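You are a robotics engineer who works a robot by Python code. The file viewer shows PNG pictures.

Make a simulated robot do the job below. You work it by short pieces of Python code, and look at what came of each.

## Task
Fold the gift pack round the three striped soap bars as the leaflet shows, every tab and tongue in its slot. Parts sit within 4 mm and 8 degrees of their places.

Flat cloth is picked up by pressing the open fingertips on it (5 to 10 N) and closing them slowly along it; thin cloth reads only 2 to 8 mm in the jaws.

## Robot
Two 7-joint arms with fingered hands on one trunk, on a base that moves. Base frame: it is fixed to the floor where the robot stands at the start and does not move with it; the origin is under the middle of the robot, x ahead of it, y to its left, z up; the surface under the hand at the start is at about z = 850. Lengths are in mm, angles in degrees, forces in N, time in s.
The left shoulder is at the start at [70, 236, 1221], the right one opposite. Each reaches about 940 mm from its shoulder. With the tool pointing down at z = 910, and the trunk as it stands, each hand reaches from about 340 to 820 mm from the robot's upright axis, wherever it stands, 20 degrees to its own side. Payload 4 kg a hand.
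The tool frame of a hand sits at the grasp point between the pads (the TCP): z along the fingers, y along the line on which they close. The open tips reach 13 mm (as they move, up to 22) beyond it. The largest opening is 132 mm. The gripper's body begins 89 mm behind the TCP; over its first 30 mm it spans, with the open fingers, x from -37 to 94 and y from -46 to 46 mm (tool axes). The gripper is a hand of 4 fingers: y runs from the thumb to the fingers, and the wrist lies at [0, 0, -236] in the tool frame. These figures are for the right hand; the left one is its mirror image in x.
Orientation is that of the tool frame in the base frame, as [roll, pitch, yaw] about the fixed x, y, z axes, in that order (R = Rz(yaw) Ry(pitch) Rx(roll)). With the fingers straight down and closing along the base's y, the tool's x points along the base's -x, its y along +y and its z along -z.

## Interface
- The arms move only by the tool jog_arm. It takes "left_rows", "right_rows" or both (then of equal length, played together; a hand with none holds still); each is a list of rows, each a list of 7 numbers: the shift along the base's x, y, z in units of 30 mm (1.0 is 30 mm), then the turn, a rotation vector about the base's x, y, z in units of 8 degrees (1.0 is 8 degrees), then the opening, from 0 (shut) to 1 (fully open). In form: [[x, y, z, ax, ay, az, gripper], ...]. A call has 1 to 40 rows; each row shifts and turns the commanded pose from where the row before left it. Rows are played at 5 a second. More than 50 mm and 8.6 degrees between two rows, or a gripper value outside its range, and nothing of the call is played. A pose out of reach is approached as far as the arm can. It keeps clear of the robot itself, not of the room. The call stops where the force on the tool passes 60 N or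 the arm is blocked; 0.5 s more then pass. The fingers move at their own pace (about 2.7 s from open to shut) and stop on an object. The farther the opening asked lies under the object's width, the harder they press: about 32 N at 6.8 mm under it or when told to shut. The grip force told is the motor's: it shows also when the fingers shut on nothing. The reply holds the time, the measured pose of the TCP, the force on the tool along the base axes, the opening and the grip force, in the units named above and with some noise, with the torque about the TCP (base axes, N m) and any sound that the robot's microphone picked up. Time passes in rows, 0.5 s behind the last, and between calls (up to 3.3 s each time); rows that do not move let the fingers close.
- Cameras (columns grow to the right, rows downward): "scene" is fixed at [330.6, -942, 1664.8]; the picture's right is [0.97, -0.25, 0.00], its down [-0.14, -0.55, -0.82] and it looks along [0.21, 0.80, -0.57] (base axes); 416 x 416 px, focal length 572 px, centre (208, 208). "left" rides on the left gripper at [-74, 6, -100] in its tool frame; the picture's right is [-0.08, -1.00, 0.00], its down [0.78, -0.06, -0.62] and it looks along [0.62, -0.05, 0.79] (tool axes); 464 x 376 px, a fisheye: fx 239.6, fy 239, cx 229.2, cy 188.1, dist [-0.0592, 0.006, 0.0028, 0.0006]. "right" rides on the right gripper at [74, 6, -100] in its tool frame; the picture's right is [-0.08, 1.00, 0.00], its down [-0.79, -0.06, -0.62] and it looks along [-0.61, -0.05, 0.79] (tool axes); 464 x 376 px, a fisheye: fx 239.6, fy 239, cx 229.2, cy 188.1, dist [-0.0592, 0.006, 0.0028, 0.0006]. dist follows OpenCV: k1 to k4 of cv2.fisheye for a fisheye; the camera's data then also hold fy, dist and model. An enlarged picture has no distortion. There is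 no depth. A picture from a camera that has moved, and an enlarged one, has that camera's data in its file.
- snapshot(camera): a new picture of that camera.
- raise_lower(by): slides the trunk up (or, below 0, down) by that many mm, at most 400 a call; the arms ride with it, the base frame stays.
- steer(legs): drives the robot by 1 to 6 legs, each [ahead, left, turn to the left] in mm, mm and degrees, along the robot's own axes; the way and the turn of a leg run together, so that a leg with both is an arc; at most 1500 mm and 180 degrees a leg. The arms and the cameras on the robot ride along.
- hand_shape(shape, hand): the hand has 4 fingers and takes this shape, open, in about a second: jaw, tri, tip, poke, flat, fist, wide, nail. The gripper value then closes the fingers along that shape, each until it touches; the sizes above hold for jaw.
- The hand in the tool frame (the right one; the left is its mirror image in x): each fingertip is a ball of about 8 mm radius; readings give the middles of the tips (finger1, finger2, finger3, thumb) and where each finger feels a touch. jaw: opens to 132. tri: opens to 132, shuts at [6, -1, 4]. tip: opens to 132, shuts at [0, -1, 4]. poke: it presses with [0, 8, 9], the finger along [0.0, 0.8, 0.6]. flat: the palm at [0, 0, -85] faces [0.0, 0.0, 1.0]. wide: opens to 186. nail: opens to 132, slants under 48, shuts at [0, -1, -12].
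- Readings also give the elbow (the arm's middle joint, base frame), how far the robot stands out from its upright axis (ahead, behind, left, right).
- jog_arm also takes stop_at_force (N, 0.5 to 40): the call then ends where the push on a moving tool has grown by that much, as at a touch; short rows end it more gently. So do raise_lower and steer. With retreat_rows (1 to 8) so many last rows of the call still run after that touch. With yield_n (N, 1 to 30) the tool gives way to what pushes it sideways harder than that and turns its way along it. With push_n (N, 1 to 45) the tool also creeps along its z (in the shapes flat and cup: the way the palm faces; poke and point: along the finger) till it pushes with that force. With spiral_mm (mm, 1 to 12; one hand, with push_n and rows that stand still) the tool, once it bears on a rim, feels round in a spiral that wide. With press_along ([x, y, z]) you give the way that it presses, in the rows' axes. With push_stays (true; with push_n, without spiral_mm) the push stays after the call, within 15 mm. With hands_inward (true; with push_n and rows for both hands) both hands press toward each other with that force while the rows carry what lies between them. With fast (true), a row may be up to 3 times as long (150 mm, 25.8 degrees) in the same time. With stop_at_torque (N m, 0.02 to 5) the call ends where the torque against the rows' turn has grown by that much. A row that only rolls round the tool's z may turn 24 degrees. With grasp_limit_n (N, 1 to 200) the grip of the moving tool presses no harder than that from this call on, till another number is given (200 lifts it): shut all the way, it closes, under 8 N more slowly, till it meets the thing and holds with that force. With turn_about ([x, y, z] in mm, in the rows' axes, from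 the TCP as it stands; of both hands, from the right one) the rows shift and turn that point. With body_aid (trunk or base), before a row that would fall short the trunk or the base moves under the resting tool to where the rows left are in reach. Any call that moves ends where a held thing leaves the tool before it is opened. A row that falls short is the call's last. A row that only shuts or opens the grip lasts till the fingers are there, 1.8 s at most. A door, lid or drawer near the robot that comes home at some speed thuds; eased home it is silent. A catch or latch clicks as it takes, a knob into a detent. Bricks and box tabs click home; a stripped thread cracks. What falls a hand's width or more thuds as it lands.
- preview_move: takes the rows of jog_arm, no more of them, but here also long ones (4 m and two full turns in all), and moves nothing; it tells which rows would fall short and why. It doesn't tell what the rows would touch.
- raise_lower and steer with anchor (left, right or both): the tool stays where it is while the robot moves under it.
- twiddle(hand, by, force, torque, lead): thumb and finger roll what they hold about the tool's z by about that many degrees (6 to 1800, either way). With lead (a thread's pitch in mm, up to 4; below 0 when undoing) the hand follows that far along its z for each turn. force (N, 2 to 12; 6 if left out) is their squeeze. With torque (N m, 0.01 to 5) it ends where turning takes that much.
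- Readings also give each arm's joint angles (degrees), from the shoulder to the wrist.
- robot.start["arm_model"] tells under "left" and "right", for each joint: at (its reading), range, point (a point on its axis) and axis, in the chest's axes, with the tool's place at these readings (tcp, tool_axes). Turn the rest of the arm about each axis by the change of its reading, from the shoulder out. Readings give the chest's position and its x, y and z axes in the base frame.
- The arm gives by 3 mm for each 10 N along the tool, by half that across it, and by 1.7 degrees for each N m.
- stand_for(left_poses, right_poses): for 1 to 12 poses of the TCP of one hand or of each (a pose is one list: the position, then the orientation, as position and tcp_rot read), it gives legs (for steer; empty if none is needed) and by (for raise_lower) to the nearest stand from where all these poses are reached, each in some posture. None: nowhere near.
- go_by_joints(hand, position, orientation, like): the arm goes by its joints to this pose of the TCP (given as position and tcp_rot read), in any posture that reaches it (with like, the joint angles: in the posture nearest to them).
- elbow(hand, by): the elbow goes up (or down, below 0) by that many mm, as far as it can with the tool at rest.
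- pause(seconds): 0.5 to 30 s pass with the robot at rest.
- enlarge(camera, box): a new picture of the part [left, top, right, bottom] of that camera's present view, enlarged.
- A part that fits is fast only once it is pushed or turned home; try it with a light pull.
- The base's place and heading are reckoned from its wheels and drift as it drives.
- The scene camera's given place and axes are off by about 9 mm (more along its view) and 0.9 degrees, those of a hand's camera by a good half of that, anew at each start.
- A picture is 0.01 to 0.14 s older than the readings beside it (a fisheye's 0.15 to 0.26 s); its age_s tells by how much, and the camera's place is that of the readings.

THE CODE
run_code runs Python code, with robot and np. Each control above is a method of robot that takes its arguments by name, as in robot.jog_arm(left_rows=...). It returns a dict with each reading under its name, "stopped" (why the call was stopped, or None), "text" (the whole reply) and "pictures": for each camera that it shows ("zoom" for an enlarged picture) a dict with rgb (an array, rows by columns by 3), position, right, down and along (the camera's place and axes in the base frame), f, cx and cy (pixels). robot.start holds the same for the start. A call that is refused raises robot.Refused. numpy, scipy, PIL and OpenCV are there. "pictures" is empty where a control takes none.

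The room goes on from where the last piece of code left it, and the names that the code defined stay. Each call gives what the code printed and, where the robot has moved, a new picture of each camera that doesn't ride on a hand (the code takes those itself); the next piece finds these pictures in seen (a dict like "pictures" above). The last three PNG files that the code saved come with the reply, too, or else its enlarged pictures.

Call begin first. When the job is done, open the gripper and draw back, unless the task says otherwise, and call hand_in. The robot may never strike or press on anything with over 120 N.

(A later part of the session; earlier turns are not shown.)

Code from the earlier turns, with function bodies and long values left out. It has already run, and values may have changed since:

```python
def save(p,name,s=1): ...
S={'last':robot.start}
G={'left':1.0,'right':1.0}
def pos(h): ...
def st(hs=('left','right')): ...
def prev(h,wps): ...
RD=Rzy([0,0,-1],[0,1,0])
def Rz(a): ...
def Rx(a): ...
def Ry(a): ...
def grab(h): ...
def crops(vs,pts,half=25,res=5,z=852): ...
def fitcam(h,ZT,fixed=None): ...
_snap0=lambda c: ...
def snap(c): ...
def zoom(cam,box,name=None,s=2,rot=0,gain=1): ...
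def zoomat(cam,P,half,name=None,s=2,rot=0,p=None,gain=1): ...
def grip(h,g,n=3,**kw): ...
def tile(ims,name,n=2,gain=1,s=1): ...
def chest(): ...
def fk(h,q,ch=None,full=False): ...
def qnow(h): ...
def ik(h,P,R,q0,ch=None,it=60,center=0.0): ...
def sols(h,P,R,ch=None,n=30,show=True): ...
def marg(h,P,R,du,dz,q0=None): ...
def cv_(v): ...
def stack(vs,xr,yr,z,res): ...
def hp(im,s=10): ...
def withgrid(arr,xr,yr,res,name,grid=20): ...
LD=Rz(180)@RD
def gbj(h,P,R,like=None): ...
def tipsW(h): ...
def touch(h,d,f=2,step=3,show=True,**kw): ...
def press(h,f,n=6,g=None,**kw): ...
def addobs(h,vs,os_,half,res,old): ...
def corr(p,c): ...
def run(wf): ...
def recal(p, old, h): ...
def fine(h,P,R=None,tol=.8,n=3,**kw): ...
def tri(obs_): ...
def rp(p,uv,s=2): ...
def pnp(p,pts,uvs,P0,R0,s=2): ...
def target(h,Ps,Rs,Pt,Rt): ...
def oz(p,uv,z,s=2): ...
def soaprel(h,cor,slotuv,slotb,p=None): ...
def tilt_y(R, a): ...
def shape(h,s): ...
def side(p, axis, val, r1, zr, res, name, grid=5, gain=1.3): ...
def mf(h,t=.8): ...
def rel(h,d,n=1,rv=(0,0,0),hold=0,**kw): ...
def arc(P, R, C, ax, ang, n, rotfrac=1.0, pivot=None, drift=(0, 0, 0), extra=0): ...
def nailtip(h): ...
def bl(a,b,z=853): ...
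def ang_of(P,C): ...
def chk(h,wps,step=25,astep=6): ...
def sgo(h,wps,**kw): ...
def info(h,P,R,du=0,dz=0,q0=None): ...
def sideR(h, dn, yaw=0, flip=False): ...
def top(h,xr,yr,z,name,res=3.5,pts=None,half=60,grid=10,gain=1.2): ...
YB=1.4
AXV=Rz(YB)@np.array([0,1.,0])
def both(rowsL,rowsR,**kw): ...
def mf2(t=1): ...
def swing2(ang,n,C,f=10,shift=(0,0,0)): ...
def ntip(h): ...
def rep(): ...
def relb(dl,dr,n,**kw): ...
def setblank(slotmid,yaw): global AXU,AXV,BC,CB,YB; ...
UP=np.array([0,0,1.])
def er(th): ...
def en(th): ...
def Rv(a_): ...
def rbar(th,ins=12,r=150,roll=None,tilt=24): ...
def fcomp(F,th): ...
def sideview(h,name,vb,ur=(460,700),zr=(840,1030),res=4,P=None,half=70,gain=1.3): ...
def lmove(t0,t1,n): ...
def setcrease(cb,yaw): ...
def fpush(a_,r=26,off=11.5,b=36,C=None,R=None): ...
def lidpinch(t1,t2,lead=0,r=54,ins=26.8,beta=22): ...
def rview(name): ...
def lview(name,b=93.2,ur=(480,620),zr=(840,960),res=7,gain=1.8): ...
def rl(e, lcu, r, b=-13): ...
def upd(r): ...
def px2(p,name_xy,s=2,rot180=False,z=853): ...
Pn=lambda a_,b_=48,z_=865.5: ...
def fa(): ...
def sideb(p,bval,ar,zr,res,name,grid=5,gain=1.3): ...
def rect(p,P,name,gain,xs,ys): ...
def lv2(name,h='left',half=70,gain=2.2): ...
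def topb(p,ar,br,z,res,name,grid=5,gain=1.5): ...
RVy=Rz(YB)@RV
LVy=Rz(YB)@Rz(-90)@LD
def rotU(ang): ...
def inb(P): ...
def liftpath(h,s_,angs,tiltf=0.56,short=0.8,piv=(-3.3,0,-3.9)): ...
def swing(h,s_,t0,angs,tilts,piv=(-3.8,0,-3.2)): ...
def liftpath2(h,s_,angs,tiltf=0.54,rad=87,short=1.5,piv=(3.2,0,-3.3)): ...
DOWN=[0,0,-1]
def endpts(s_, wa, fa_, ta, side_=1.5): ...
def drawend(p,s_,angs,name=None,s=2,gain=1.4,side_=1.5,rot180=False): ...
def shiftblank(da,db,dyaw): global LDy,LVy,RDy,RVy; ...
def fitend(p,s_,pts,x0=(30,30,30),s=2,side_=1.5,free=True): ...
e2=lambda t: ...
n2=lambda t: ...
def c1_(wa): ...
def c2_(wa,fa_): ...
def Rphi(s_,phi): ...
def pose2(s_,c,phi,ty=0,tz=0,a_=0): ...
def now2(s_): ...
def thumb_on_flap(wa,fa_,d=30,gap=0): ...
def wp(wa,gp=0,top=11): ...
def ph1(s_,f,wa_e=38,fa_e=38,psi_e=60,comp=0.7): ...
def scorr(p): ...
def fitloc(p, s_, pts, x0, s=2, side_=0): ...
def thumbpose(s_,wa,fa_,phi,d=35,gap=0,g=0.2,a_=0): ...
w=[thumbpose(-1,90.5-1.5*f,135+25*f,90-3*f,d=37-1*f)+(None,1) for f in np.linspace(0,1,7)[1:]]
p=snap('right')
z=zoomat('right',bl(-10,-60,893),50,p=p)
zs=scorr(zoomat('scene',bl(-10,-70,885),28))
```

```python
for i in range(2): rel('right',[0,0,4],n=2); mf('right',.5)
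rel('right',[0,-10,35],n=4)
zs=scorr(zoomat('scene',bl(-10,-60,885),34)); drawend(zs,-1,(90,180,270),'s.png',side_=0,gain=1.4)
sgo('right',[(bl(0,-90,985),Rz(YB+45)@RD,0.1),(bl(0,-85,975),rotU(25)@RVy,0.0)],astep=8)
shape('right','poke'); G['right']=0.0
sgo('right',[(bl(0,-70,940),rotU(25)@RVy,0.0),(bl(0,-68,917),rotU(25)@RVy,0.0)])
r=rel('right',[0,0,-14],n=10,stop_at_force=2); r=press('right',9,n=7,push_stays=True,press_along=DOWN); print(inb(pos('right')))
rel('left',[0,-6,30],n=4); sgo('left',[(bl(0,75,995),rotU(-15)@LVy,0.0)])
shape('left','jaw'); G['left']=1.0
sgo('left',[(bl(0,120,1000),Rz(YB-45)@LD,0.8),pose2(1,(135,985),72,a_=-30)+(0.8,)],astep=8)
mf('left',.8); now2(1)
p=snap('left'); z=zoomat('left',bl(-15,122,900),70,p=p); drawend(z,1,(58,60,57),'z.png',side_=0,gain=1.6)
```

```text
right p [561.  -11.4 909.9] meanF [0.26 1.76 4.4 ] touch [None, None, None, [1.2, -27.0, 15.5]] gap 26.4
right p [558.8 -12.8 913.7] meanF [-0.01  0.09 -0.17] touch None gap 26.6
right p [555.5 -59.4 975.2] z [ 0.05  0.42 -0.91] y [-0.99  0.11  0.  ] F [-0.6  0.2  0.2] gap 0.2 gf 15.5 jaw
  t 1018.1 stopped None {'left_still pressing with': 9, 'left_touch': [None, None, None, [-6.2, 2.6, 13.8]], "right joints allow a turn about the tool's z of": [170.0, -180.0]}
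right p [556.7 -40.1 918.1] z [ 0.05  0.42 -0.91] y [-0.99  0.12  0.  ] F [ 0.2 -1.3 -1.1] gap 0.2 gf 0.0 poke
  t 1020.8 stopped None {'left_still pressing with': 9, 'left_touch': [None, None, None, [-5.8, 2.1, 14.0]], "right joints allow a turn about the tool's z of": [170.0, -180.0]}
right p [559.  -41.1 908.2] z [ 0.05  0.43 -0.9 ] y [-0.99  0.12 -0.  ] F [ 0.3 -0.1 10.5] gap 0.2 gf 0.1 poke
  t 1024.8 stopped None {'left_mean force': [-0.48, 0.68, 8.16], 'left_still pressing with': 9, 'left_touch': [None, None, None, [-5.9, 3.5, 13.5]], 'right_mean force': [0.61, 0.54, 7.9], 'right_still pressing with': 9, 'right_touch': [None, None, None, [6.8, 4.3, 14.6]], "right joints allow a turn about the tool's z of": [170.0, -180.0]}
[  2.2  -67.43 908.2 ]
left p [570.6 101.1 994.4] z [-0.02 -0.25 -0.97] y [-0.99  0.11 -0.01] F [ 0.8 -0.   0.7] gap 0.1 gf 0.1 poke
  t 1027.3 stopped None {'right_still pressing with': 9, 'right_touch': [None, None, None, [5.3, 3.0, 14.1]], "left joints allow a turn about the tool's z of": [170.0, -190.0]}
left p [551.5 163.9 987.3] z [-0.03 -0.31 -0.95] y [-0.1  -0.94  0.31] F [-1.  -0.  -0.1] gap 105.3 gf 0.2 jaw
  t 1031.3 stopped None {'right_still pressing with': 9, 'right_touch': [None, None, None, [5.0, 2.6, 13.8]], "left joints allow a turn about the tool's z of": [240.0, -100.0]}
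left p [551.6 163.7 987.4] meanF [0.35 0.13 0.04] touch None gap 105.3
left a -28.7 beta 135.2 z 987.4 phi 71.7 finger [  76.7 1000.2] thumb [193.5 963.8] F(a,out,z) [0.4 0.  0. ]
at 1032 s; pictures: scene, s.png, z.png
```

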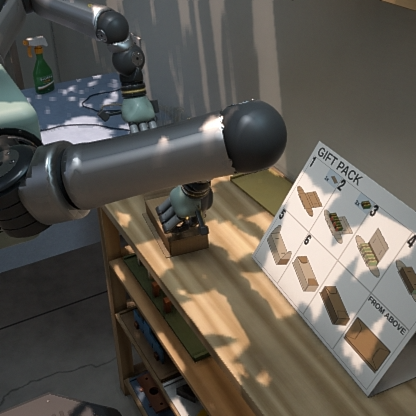

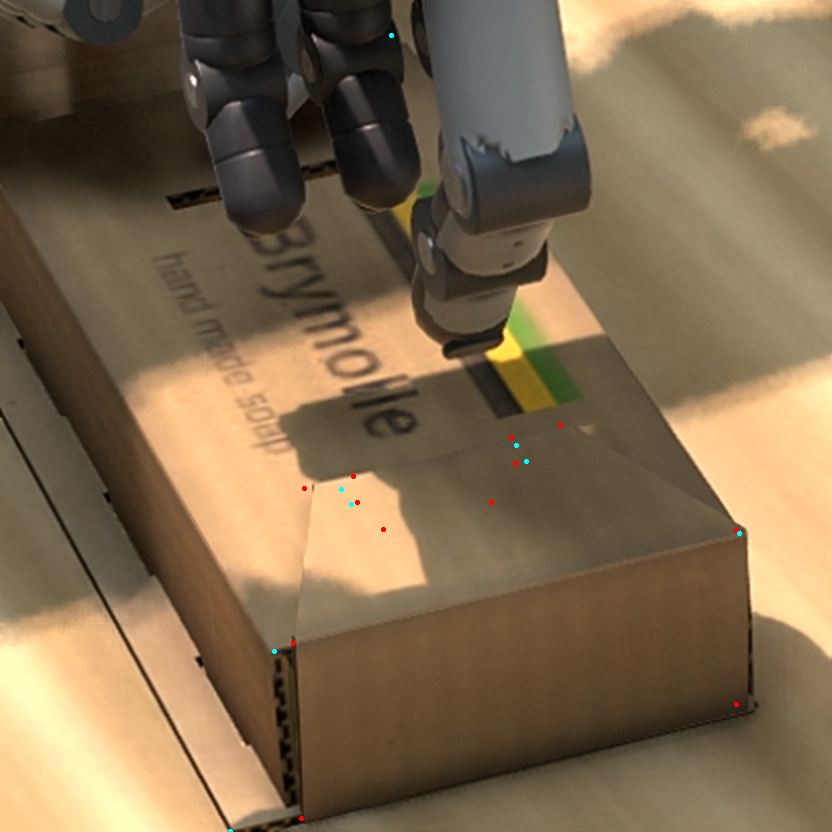

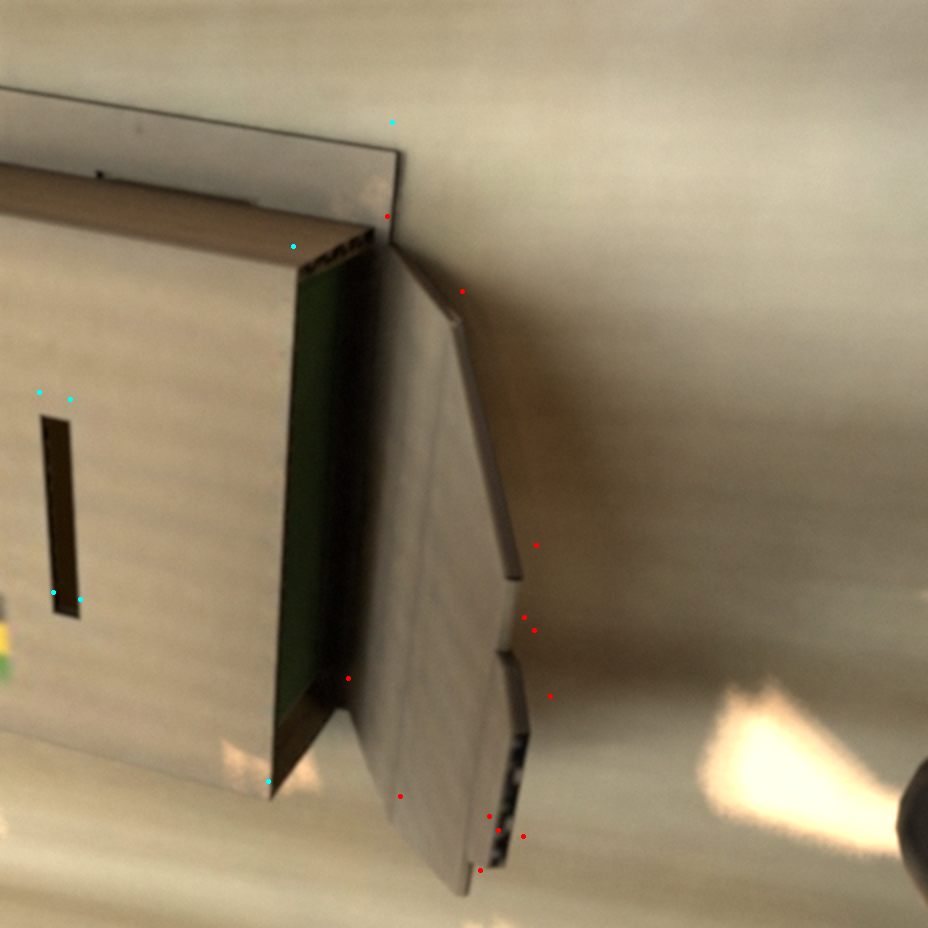

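```python
shiftblank(3.3,0.8,0)
x=fitend(z,1,{'w0f':(391,243),'w1f':(459,319),'shf':(514,579),'shb':(464,895),'ttf':(520,735),'ttb':(497,866),'tcf':(505,657)},x0=(58,62,62),side_=0)
wa0,fa0,ta0=x[:3]; dB=x[4]
c2=c2_(wa0,fa0)+[dB,0]; pin=c2+9.8*e2(ta0); print(c2,pin)
P,R=pose2(1,pin,ta0,-1,4.5,a_=x[3]-1)
sgo('left',[(P+35*(-R[:,2]),R,0.14)]); grip('left',0.14,n=4); sgo('left',[(P,R,0.14)],step=12); fine('left',P,R,tol=.7); now2(1)
upd(robot.pause(seconds=.5)); p=snap('left'); z=zoomat('left',bl(-12,120,915),75,p=p); drawend(z,1,x[:3],'z.png',side_=0,gain=1.8); print(S['last']['left_fingertips'])
```

```text
[567.95  26.57   0.  ] -6.6000000000000005
angles [59.5 63.1 61.8] da,db [0.8 0.3] rms 2.6
[135.85 924.9 ] [140.48 933.54]
left p [586.8 184.  970.7] z [-0.06 -0.47 -0.88] y [-0.11 -0.88  0.47] F [ 0.  -0.2  0.3] gap 76.6 gf 0.0 jaw
  t 1033.0 stopped None {'right_still pressing with': 9, 'right_touch': [None, None, None, [6.2, 2.4, 13.8]], "left joints allow a turn about the tool's z of": [230.0, -120.0]}
left p [584.7 167.2 938. ] z [-0.06 -0.47 -0.88] y [-0.1  -0.88  0.47] F [0.2 0.1 0.1] gap 19.0 gf 0.0 jaw
  t 1035.7 stopped None {'right_still pressing with': 9, 'right_touch': [None, None, None, [6.7, 2.9, 13.9]], "left joints allow a turn about the tool's z of": [230.0, -110.0]}
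left p [584.1 166.9 937.9] z [-0.05 -0.46 -0.89] y [-0.1  -0.88  0.47] F [0.4 0.2 0.3] gap 19.0 gf 0.2 jaw
  t 1037.2 stopped None {'right_still pressing with': 9, 'right_touch': [None, None, None, [5.4, 3.1, 13.8]], "left joints allow a turn about the tool's z of": [230.0, -110.0]}
left a -0.1 beta 141.3 z 937.9 phi 62.2 finger [122.8 941.7] thumb [157.2 926.2] F(a,out,z) [0.3 0.3 0.3]
[[-22.4, 16.7, 5.9], [-0.2, 18.1, 5.2], [22.6, 17.2, 5.6], [-0.3, -19.5, 2.9]]
at 1038 s; pictures: scene, z.png
```

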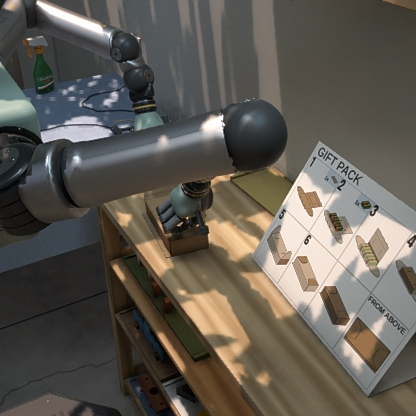

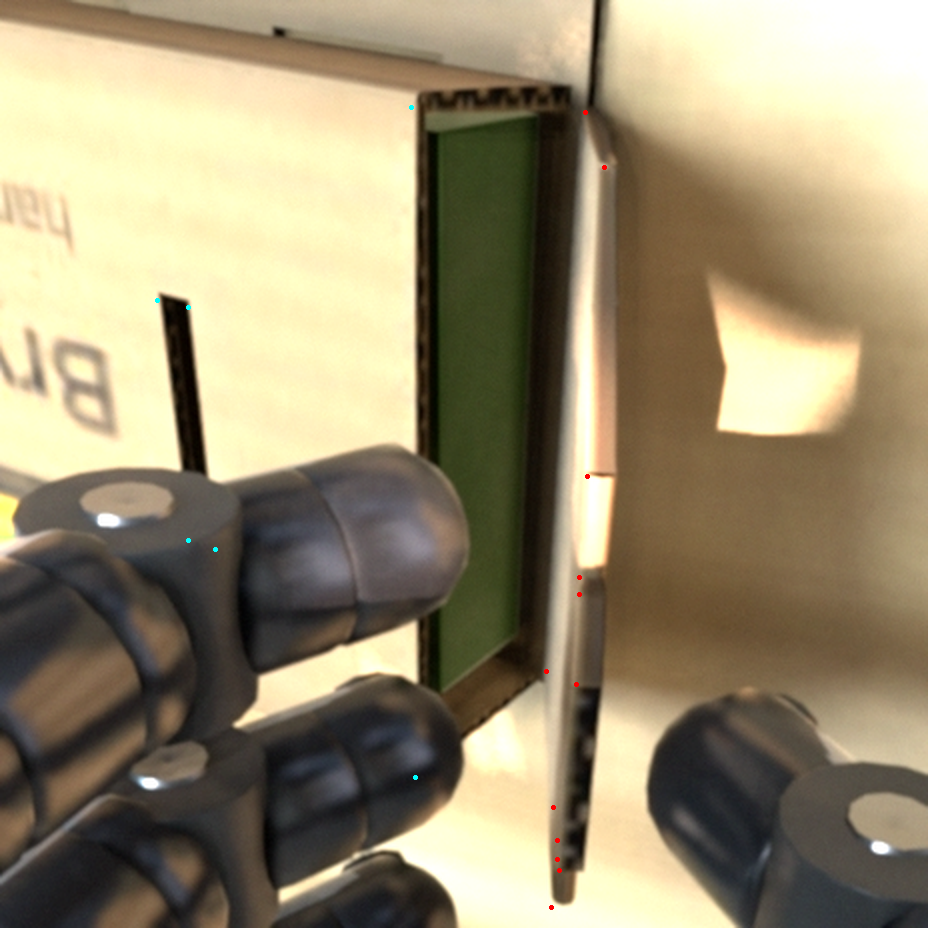

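```python
grip('left',0.0,n=5,grasp_limit_n=16); mf('left',.6); t_,phi_=now2(1); print(S['last']['left_fingertips'])
tl=S['last'].get('left_touch')
assert tl and tl[1] and tl[3], 'no pinch'
CT=np.array([(tl[1][1]+tl[3][1])/2,13.8]); DB=np.array([dB+0.8,0]); A0=inb(pos('left'))[0]; psi0=phi_-fa0; print(CT)
cnow=t_+CT[0]*n2(phi_)-CT[1]*e2(phi_); off=cnow-(c2_(wa0,fa0)+DB); print(cnow,off)
w=[]
for f in np.linspace(0,1,11)[1:]:
    P,R=ph1(1,f,wa_e=40,fa_e=40); w.append((P+(AXV*off[0]+UP*off[1])*(1-f),R,None,1))
sgo('left',w,show=False); mf('left',.5); now2(1)
c=c2_(40,40)+DB-0.3*e2(40); t_,phi_=now2(1)
w=[pose2(1,c,ph,CT[0],CT[1],a_=A0)+(None,1) for ph in np.linspace(phi_,124,7)[1:]]
sgo('left',w,show=False); mf('left',.6); now2(1); print(S['last']['left_fingertips'])
p=snap('left'); z=zoomat('left',pos('left')+[0,-10,-10],85,p=p); drawend(z,1,(40,40,120),'z.png',side_=0,gain=2)
```

```text
left p [584.  166.6 937.6] meanF [-0.14 -0.38 -0.22] touch [None, [0.8, 2.1, 4.9], None, [0.6, 0.2, 2.8]] gap 0.0
left a -0.1 beta 141.0 z 937.6 phi 62.1 finger [130.8 936.3] thumb [146.4 932.9] F(a,out,z) [ 0.2 -0.2 -0.2]
[[-23.2, -5.0, 2.0], [0.4, 8.4, 5.9], [23.4, -0.2, 1.7], [-0.1, -7.0, 1.6]]
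[ 1.15 13.8 ]
[133.49 925.94] [-3.16  1.04]
left p [585.4 183.6 917.2] meanF [ 0.08 -0.19  0.84] touch [None, [0.3, 3.1, 7.0], None, [0.2, -0.4, 2.9]] gap 0.0
left a -0.8 beta 157.9 z 917.2 phi 99.9 finger [150.7 909.9] thumb [164.7 915.4] F(a,out,z) [-0.9 -0.4  0.8]
left a -0.8 beta 157.9 z 917.2 phi 99.9 finger [150.7 909.9] thumb [164.7 915.4] F(a,out,z) [-0.9 -0.4  0.8]
left p [586.7 178.1 919.2] meanF [-0.77 -3.99  0.33] touch [None, [1.2, 4.6, 11.0], None, [0.3, 0.7, 2.9]] gap 0.0
left a 1.2 beta 152.7 z 919.2 phi 123.9 finger [149.  909.6] thumb [159.6 920.4] F(a,out,z) [-0.3 -2.8  0.4]
[[-23.2, -5.0, 2.0], [0.4, 8.4, 5.9], [23.4, -0.2, 1.7], [-0.5, -6.4, 2.9]]
at 1046 s; pictures: scene, z.png
```

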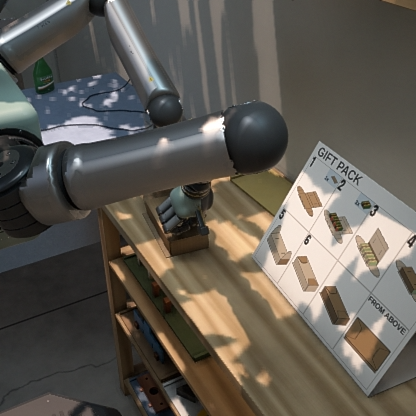

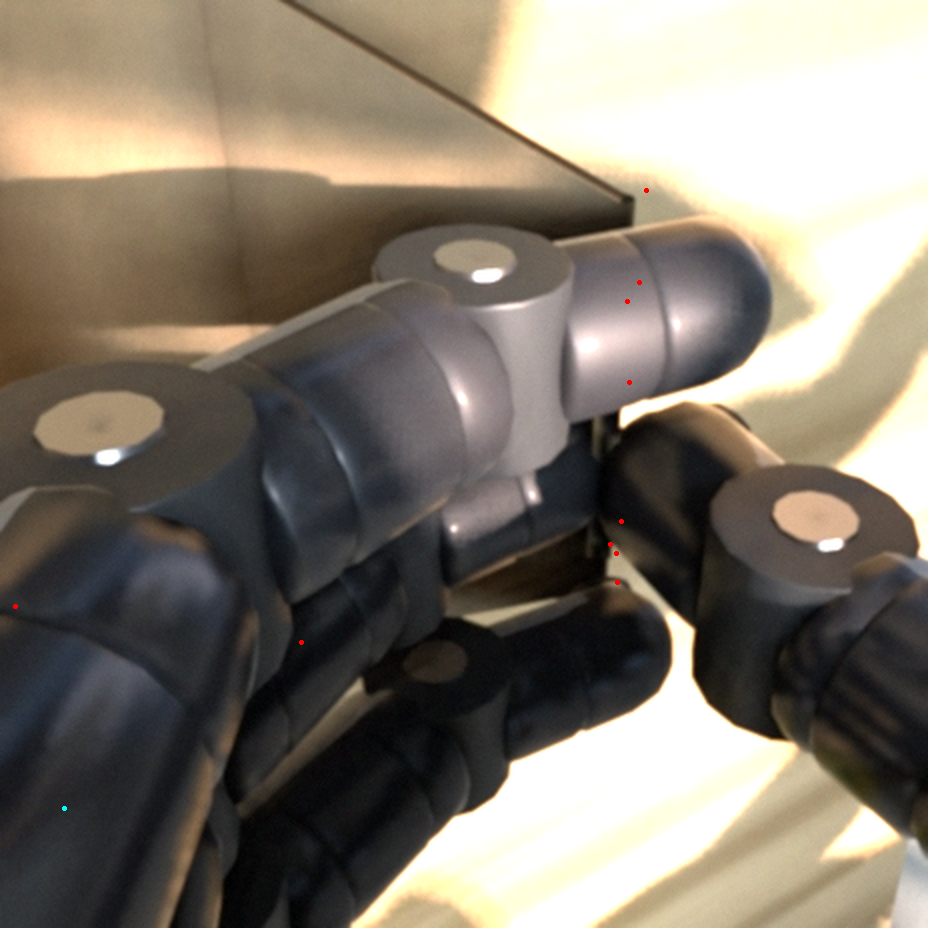

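```python
t_,phi_=now2(1)
T0=t_-6.5*n2(phi_)-4.0*e2(phi_); print(T0)
w=[]
for f,g in ((.15,.0),(.3,.025),(.5,.05),(.7,.075),(.85,.1),(1,.12)):
    ty=-10-66*g if g>0 else -7.5
    w.append(pose2(1,T0-2.0*f*e2(40),phi_+3.5*f,ty,4,a_=A0)+(g,2))
sgo('left',w,show=False); mf('left',.8); now2(1); print(S['last']['left_fingertips'])
p=snap('left'); z=zoomat('left',pos('left')+[0,8,-12],60,p=p); i1=drawend(z,1,(40,40,130),None,s=1.5,side_=0,gain=2)
mf('left',1.5); now2(1); print(S['last']['left_fingertips'])
p=snap('left'); z=zoomat('left',pos('left')+[0,8,-12],60,p=p); i2=drawend(z,1,(40,40,130),'z2.png',s=2,side_=0,gain=2); i1.save('z1.png')
```

```text
left a 1.2 beta 152.7 z 919.2 phi 123.9 finger [149.  909.6] thumb [159.6 920.4] F(a,out,z) [-0.3 -2.8  0.4]
[160.33 919.51]
left p [584.6 169.7 912.1] meanF [0.   1.29 1.86] touch [None, None, None, [-0.5, -9.6, 5.0]] gap 12.7
left a 0.1 beta 144.1 z 912.1 phi 127.5 finger [138.6 900.8] thumb [159.7 920. ] F(a,out,z) [0.3 1.7 0.9]
[[-22.9, 12.2, 5.3], [0.0, 11.2, 5.6], [24.1, 11.9, 5.0], [-0.1, -17.2, 3.3]]
left p [584.7 169.8 912.3] meanF [0.11 0.65 0.86] touch [None, None, None, [-0.9, -9.0, 4.6]] gap 16.0
left a 0.1 beta 144.2 z 912.3 phi 127.5 finger [135.  898.2] thumb [161.4 919.5] F(a,out,z) [0.6 0.8 1.6]
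[[-23.0, 16.2, 5.0], [-0.1, 15.9, 5.6], [22.9, 15.5, 4.9], [-0.2, -18.1, 4.8]]
at 1051 s; pictures: scene, z2.png, z1.png
```

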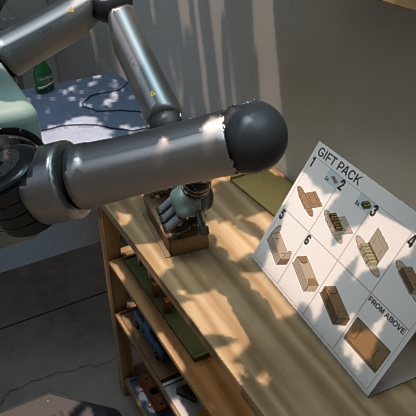

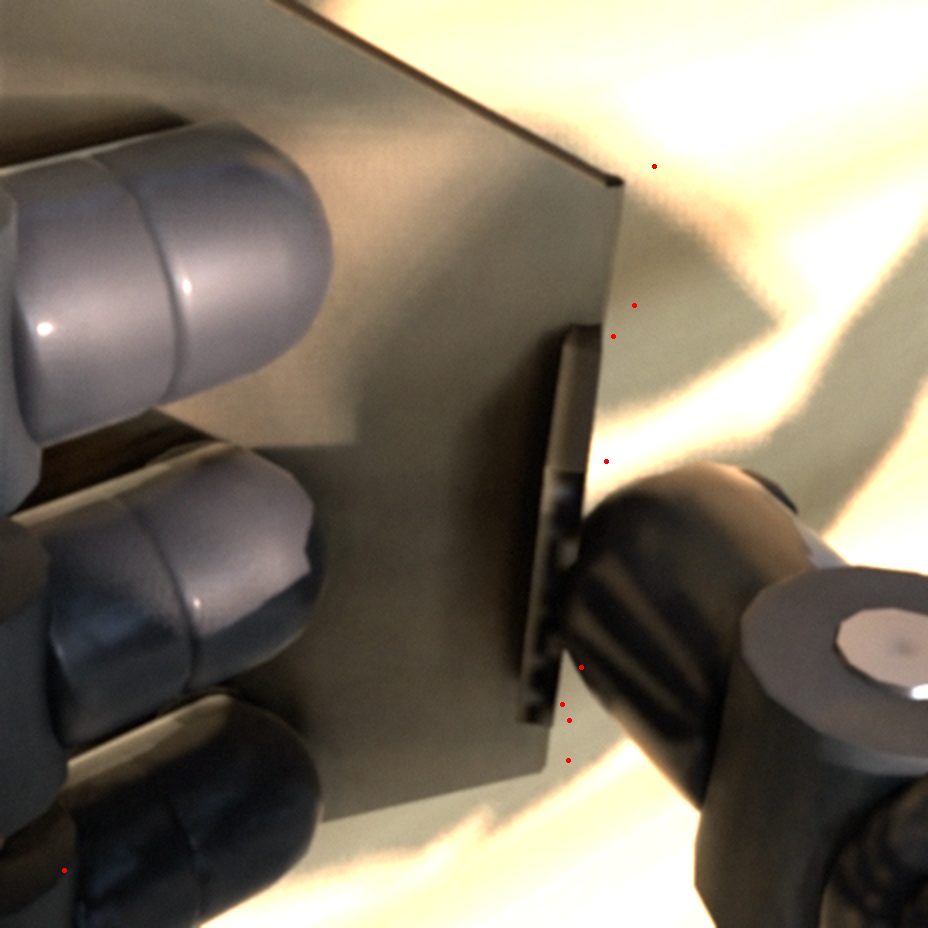

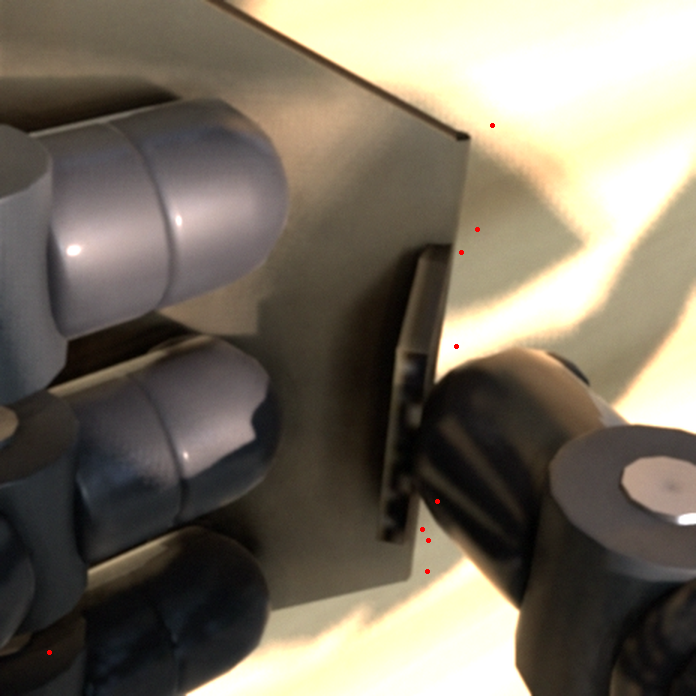

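```python
x2=fitloc(z,1,{'shf':(622,183),'sif':(602,325),'tcf':(583,338),'ttf':(565,472),'ttb':(535,720),'shb':(545,770)},(40,40,135))
d=-4.5*e2(44); r=rel('left',AXV*d[0]+UP*d[1],n=4,hold=1); mf('left',.5); now2(1)
p=snap('left'); z=zoomat('left',pos('left')+[0,8,-10],60,p=p); drawend(z,1,(40,40,130),'z1.png',s=2,side_=0,gain=2)
grip('left',0.075,n=4); mf('left',.6); now2(1); print(S['last']['left_fingertips'])
p=snap('left'); z=zoomat('left',pos('left')+[0,8,-10],60,p=p); drawend(z,1,(40,40,130),'z2.png',s=2,side_=0,gain=2)
```

```text
fa,ta [ 42.  132.5] a 1.7 crease [158.9 903.1] rms 3.7
left p [584.6 166.1 909.5] meanF [1.06 2.25 2.68] touch [None, None, None, [1.1, -10.1, 6.1]] gap 16.4
left a 0.5 beta 140.5 z 909.5 phi 127.5 finger [131.3 895.4] thumb [157.4 917.5] F(a,out,z) [-0.1  1.2  2.6]
left p [584.4 166.  909.6] meanF [0.53 2.04 2.56] touch [None, None, None, [-0.3, -9.7, 8.2]] gap 14.4
left a 0.3 beta 140.4 z 909.6 phi 127.6 finger [132.8 898.8] thumb [156.1 917.5] F(a,out,z) [1.  2.8 2.4]
[[-23.1, 12.1, 4.2], [-0.2, 12.6, 3.9], [22.8, 13.0, 4.5], [-0.4, -17.3, 3.3]]
at 1060 s; pictures: scene, z1.png, z2.png
```

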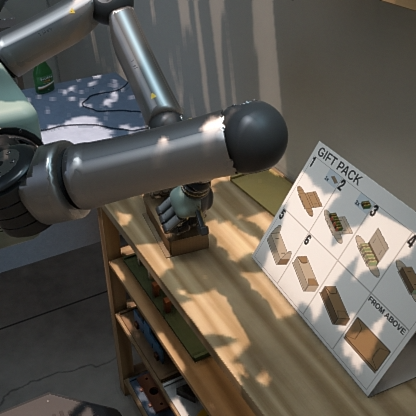

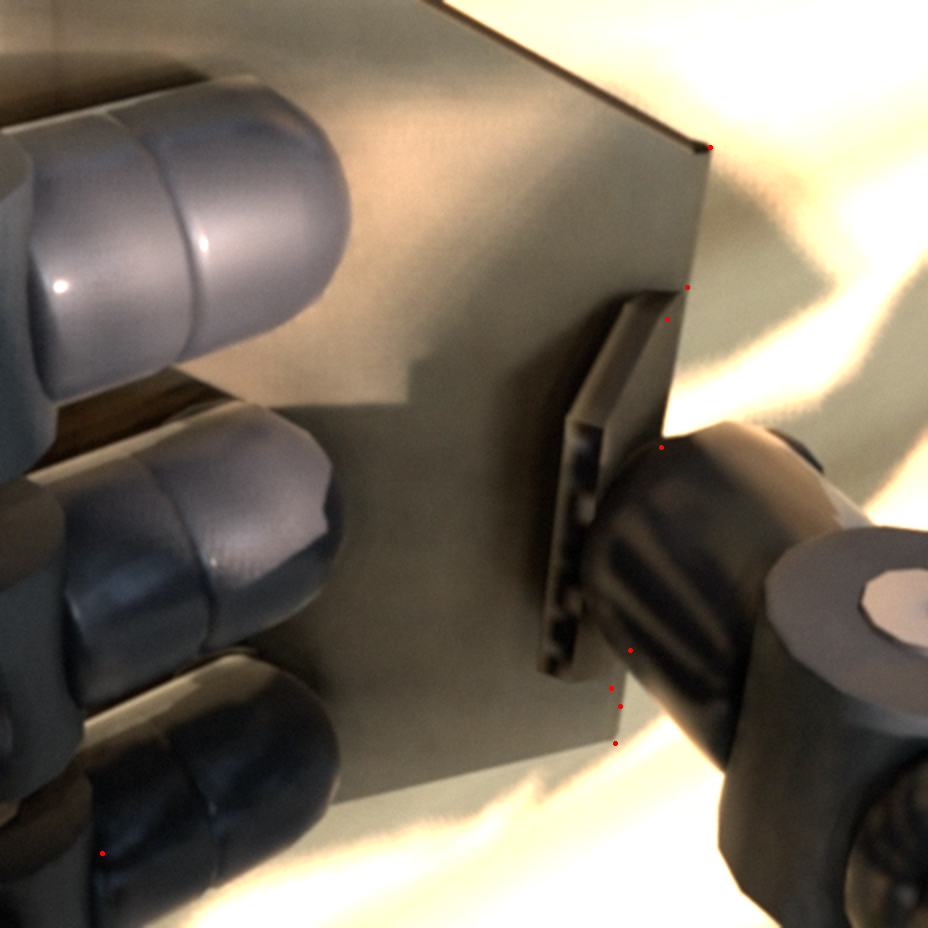

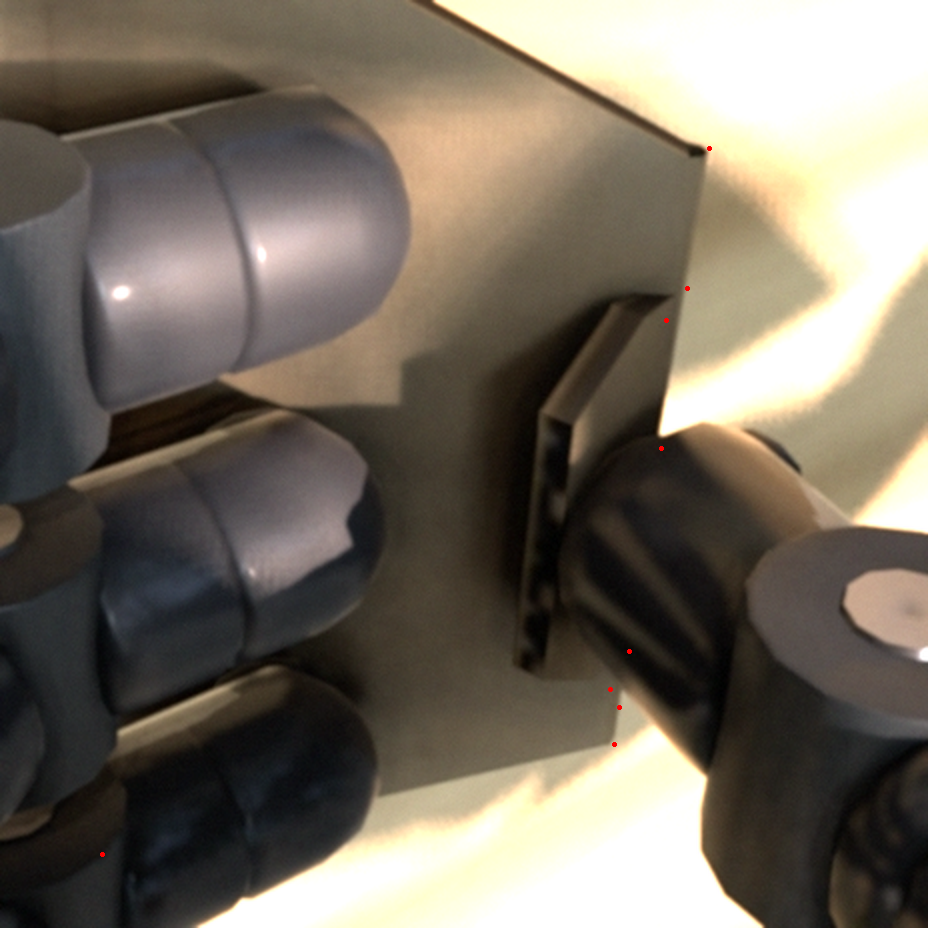

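```python
x2=fitloc(z,1,{'shf':(706,152),'sif':(684,296),'tcf':(628,304),'ttf':(555,417),'ttb':(529,666)},(40,40,165))
d=-1.2*e2(48); r=rel('left',AXV*d[0]+UP*d[1],n=2,hold=2); mf('left',.5); t_,phi_=now2(1)
p=snap('left'); z=zoomat('left',pos('left')+[0,8,-10],60,p=p); drawend(z,1,(40,40,130),'z1.png',s=2,side_=0,gain=2)
sgo('left',[pose2(1,t_+9*e2(36),phi_,a_=A0)+(0.14,4),pose2(1,t_+13*e2(42)+4*e2(phi_),phi_,a_=A0)+(0.16,2)],show=False); mf('left',.8); t_,phi_=now2(1)
sgo('left',[pose2(1,t_+12*e2(138),phi_-4,a_=A0)+(0.16,2),pose2(1,t_+26*e2(140),phi_-12,a_=A0)+(0.18,3),pose2(1,t_+45*e2(125),phi_-25,a_=A0)+(0.3,3)],show=False); mf('left',.5); now2(1)
sgo('left',[pose2(1,(150,965),75,a_=-30)+(0.8,)],show=False); mf('left',.8); now2(1)
p=snap('left'); z=zoomat('left',bl(-15,125,895),70,p=p); drawend(z,1,(45,45,145),'z.png',side_=0,gain=1.6)
```

```text
fa,ta [ 40.2 162.8] a 2.1 crease [162.6 902.2] rms 2.9
left p [585.1 165.8 909.6] meanF [-0.14  2.13  2.53] touch [None, None, None, [0.0, -9.6, 7.5]] gap 13.1
left a 1.0 beta 140.3 z 909.6 phi 127.6 finger [133.9 898.7] thumb [155.5 916.8] F(a,out,z) [-0.5  2.5  3.2]
left p [584.5 172.3 917.5] meanF [-0.08 -0.41  0.23] touch [None, None, [28.0, 18.3, 14.9], None] gap 20.4
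left a -0.3 beta 146.7 z 917.5 phi 127.7 finger [134.3 902.6] thumb [164.7 926.7] F(a,out,z) [ 1.1 -0.4 -0.3]
left p [580.3 148.9 956.4] meanF [-0.02  0.32 -0.27] touch None gap 38.9
left a -1.8 beta 122.9 z 956.4 phi 102.6 finger [ 97.3 945.4] thumb [152.9 959.1] F(a,out,z) [-0.5  0.4 -1. ]
left p [554.9 178.7 962.2] meanF [-0.13 -0.2   0.07] touch None gap 105.4
left a -30.5 beta 149.6 z 962.2 phi 74.6 finger [ 89.7 972.7] thumb [209.3 942.5] F(a,out,z) [ 0.5  0.4 -0.2]
at 1070 s; pictures: scene, z1.png, z.png
```

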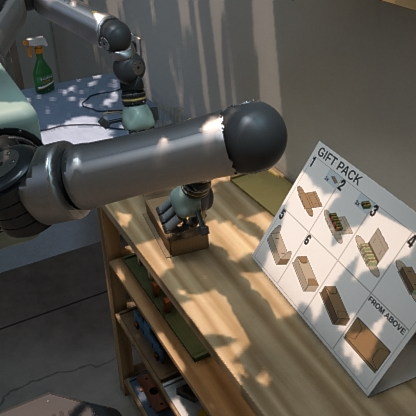

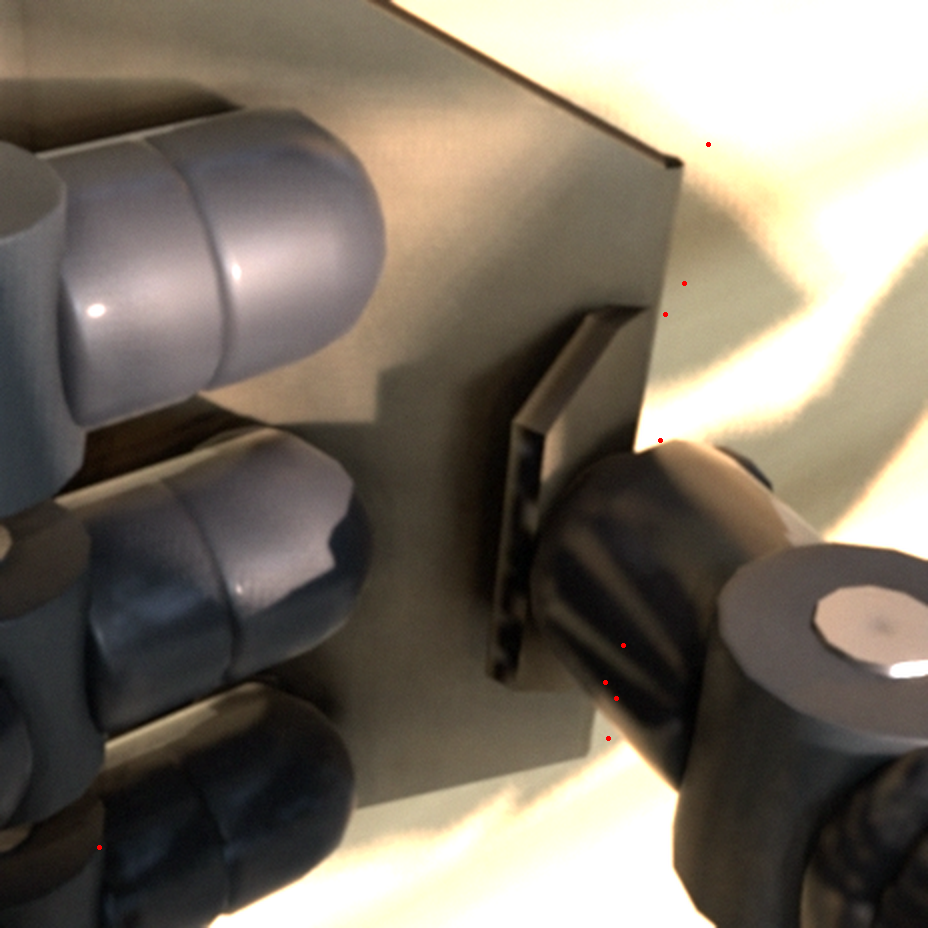

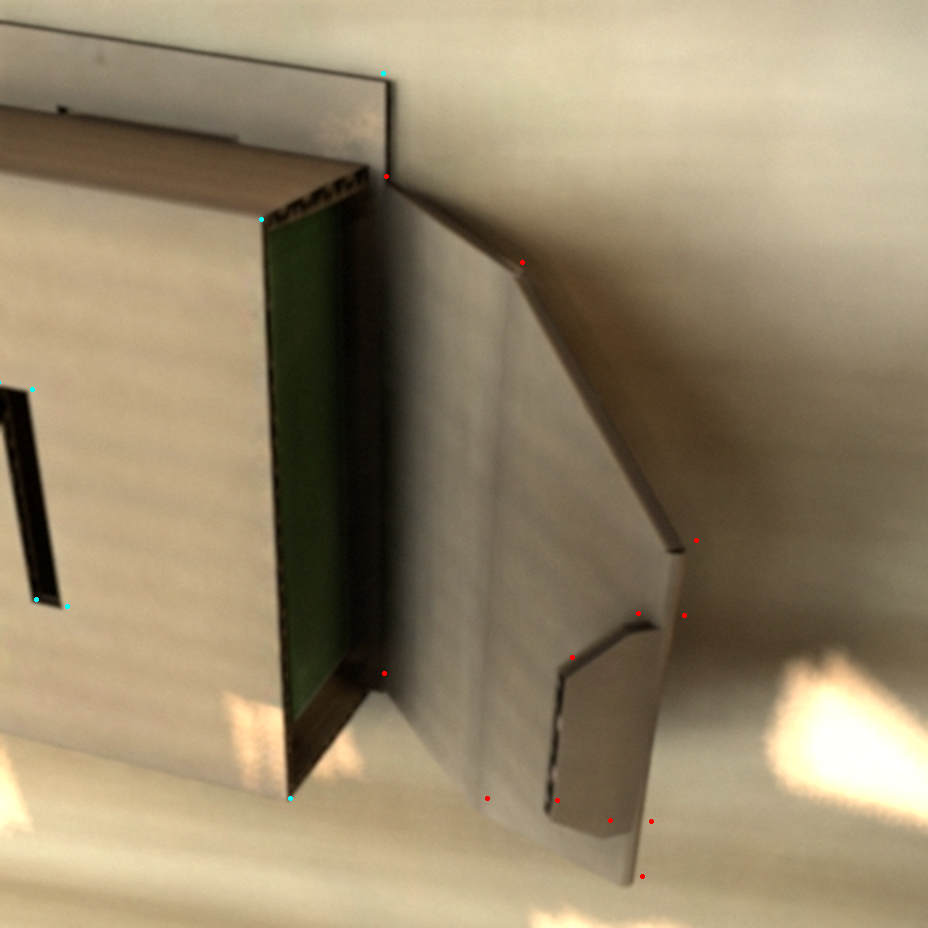

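```python
x=fitend(z,1,{'w0f':(389,180),'w1f':(519,272),'shf':(680,551),'shb':(629,884),'ttf':(561,672),'ttb':(548,810),'tcf':(632,623)},x0=(46,47,145),side_=0)
wa0,fa0=x[:2]
sgo('left',[thumbpose(1,wa0,fa0,55,d=85,gap=4)+(0.2,)],show=False); grip('left',0.2,n=4)
sgo('left',[thumbpose(1,wa0,fa0,55,d=35,gap=5)+(0.2,)],show=False); mf('left',.5); now2(1)
w=[]
for wa in np.linspace(wa0,90,10):
    f=(wa-wa0)/(90-wa0); w.append(thumbpose(1,wa,wa+(fa0-wa0)+13*min((wa-wa0)/33,1),55+35*f)+(None,1))
for fa2 in np.linspace(103,135,6)[1:]:
    w.append(thumbpose(1,90.5,fa2,90,d=35+2*(fa2-103)/32)+(None,1))
sgo('left',w,show=False); mf('left',.5); now2(1)
w=[thumbpose(1,90.5-1.5*f,135+25*f,90-3*f,d=37-1*f)+(None,1) for f in np.linspace(0,1,7)[1:]]
sgo('left',w,show=False); mf('left',.5); now2(1)
p=snap('left'); z=zoomat('left',bl(-12,62,893),50,p=p); drawend(z,1,(90,160,260),'z.png',side_=0,gain=1.8); save(p,'l.png',2)
```

```text
angles [ 45.9  46.8 141.6] da,db [0.7 0.2] rms 2.0
left p [584.5 168.6 911.9] meanF [0.09 0.02 0.19] touch None gap 26.8
left a 0.2 beta 142.9 z 911.9 phi 55.1 finger [123.1 919.6] thumb [159.  896.7] F(a,out,z) [ 0.2  0.2 -0.1]
left p [575.2  81.3 929.6] meanF [0.19 3.94 0.47] touch [None, None, None, [0.0, -16.5, 9.3]] gap 26.5
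left a 1.0 beta 55.2 z 929.6 phi 90.1 finger [ 34.5 924.5] thumb [ 77.4 926.3] F(a,out,z) [0.3 3.7 0.2]
left p [573.   67.5 920.6] meanF [0.02 1.48 2.96] touch [None, None, None, [-1.9, -24.3, 13.6]] gap 26.2
left a 0.3 beta 41.2 z 920.6 phi 86.8 finger [ 20.3 916.7] thumb [ 63.2 916.1] F(a,out,z) [-0.3  1.7  1.4]
at 1080 s; pictures: scene, z.png, l.png
```

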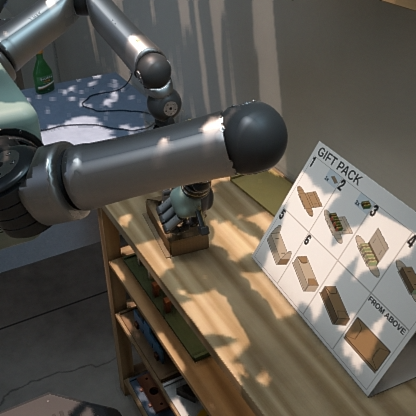

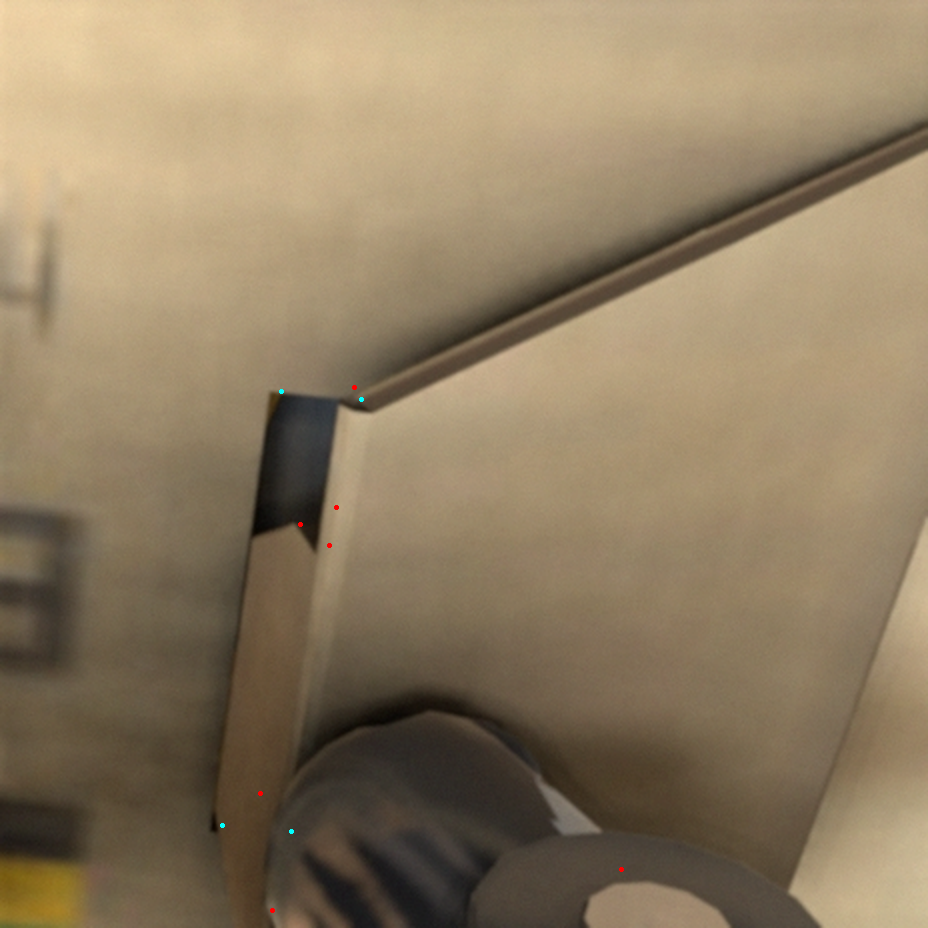

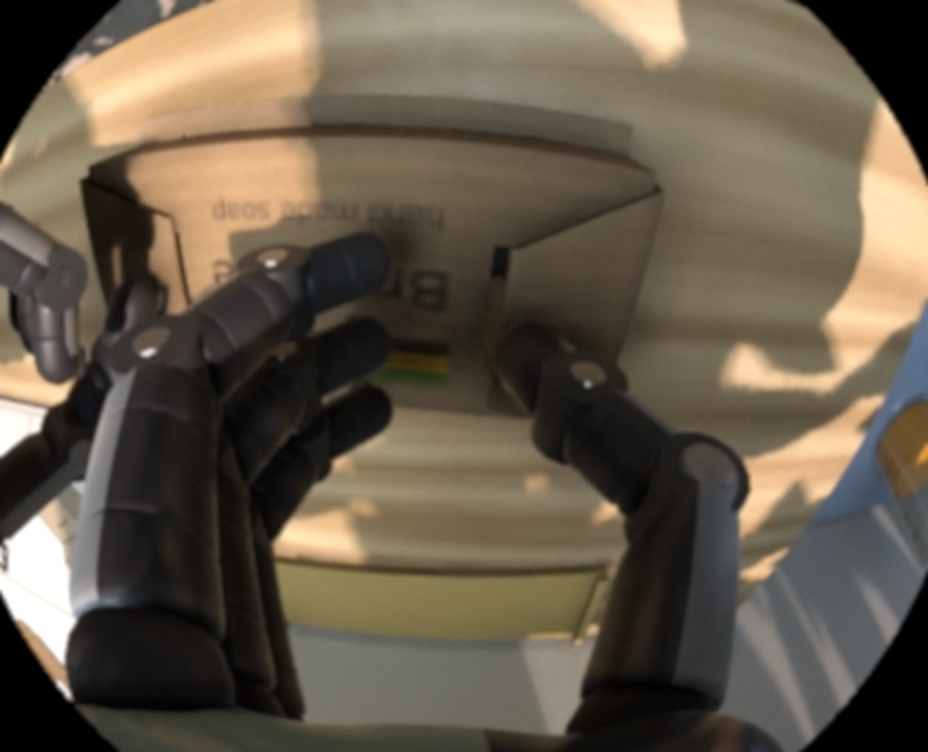

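```python
r=rel('left',AXV*4.0-UP*3.0,n=6,hold=1); mf('left',.6); now2(1)
p=snap('left'); z=zoomat('left',bl(-12,62,893),50,p=p); drawend(z,1,(90,163,260),'z.png',side_=0,gain=1.8)
```

```text
left p [571.6  70.4 919.3] meanF [ 0.06 -0.28  3.51] touch [None, None, None, [-1.9, -26.0, 13.7]] gap 27.1
left a -1.4 beta 43.9 z 919.3 phi 86.8 finger [ 23.  915.4] thumb [ 66.9 915.2] F(a,out,z) [-0.  -0.9  3.7]
at 1083 s; pictures: scene, z.png
```

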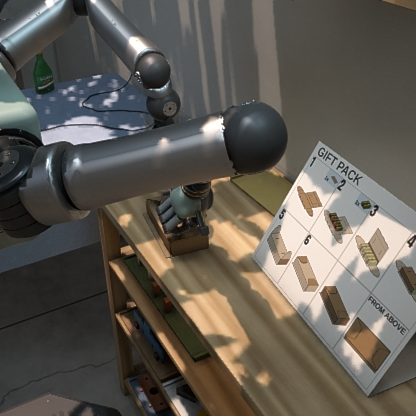

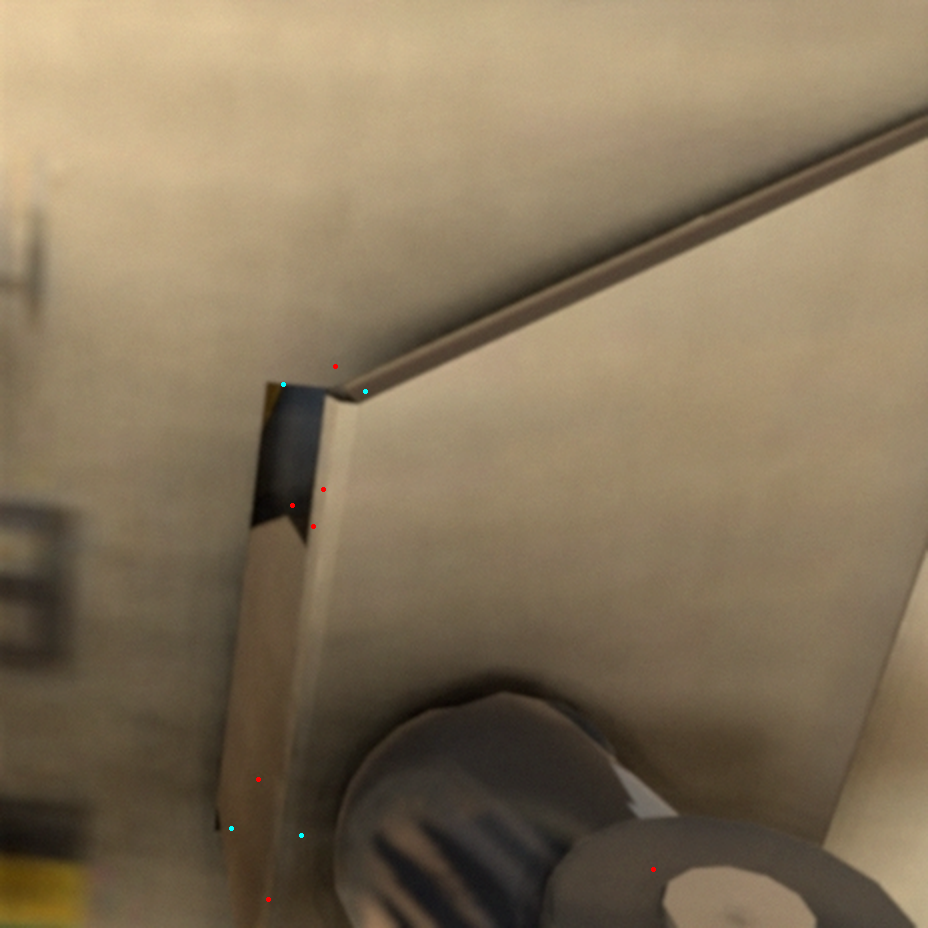

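```python
r=rel('left',AXV*1.0-UP*4.0,n=6,stop_at_force=2.0); print(r['stopped']); mf('left',.6); now2(1)
p=snap('left'); z=zoomat('left',bl(-12,62,893),50,p=p); drawend(z,1,(90,166,262),'z.png',side_=0,gain=1.8)
```

```text
stopped in row 6 (left hand): the force on the tool changed by as much as was asked; the commanded pose now lies on the row's line, as far along as the tool got
left p [571.8  70.7 917.3] meanF [-0.21  0.09  2.51] touch [None, None, None, [-1.2, -26.0, 15.9]] gap 26.4
left a -1.3 beta 44.3 z 917.3 phi 86.8 finger [ 23.3 913.4] thumb [ 68.  911.9] F(a,out,z) [0.5 0.5 2. ]
at 1085 s; pictures: scene, z.png
```

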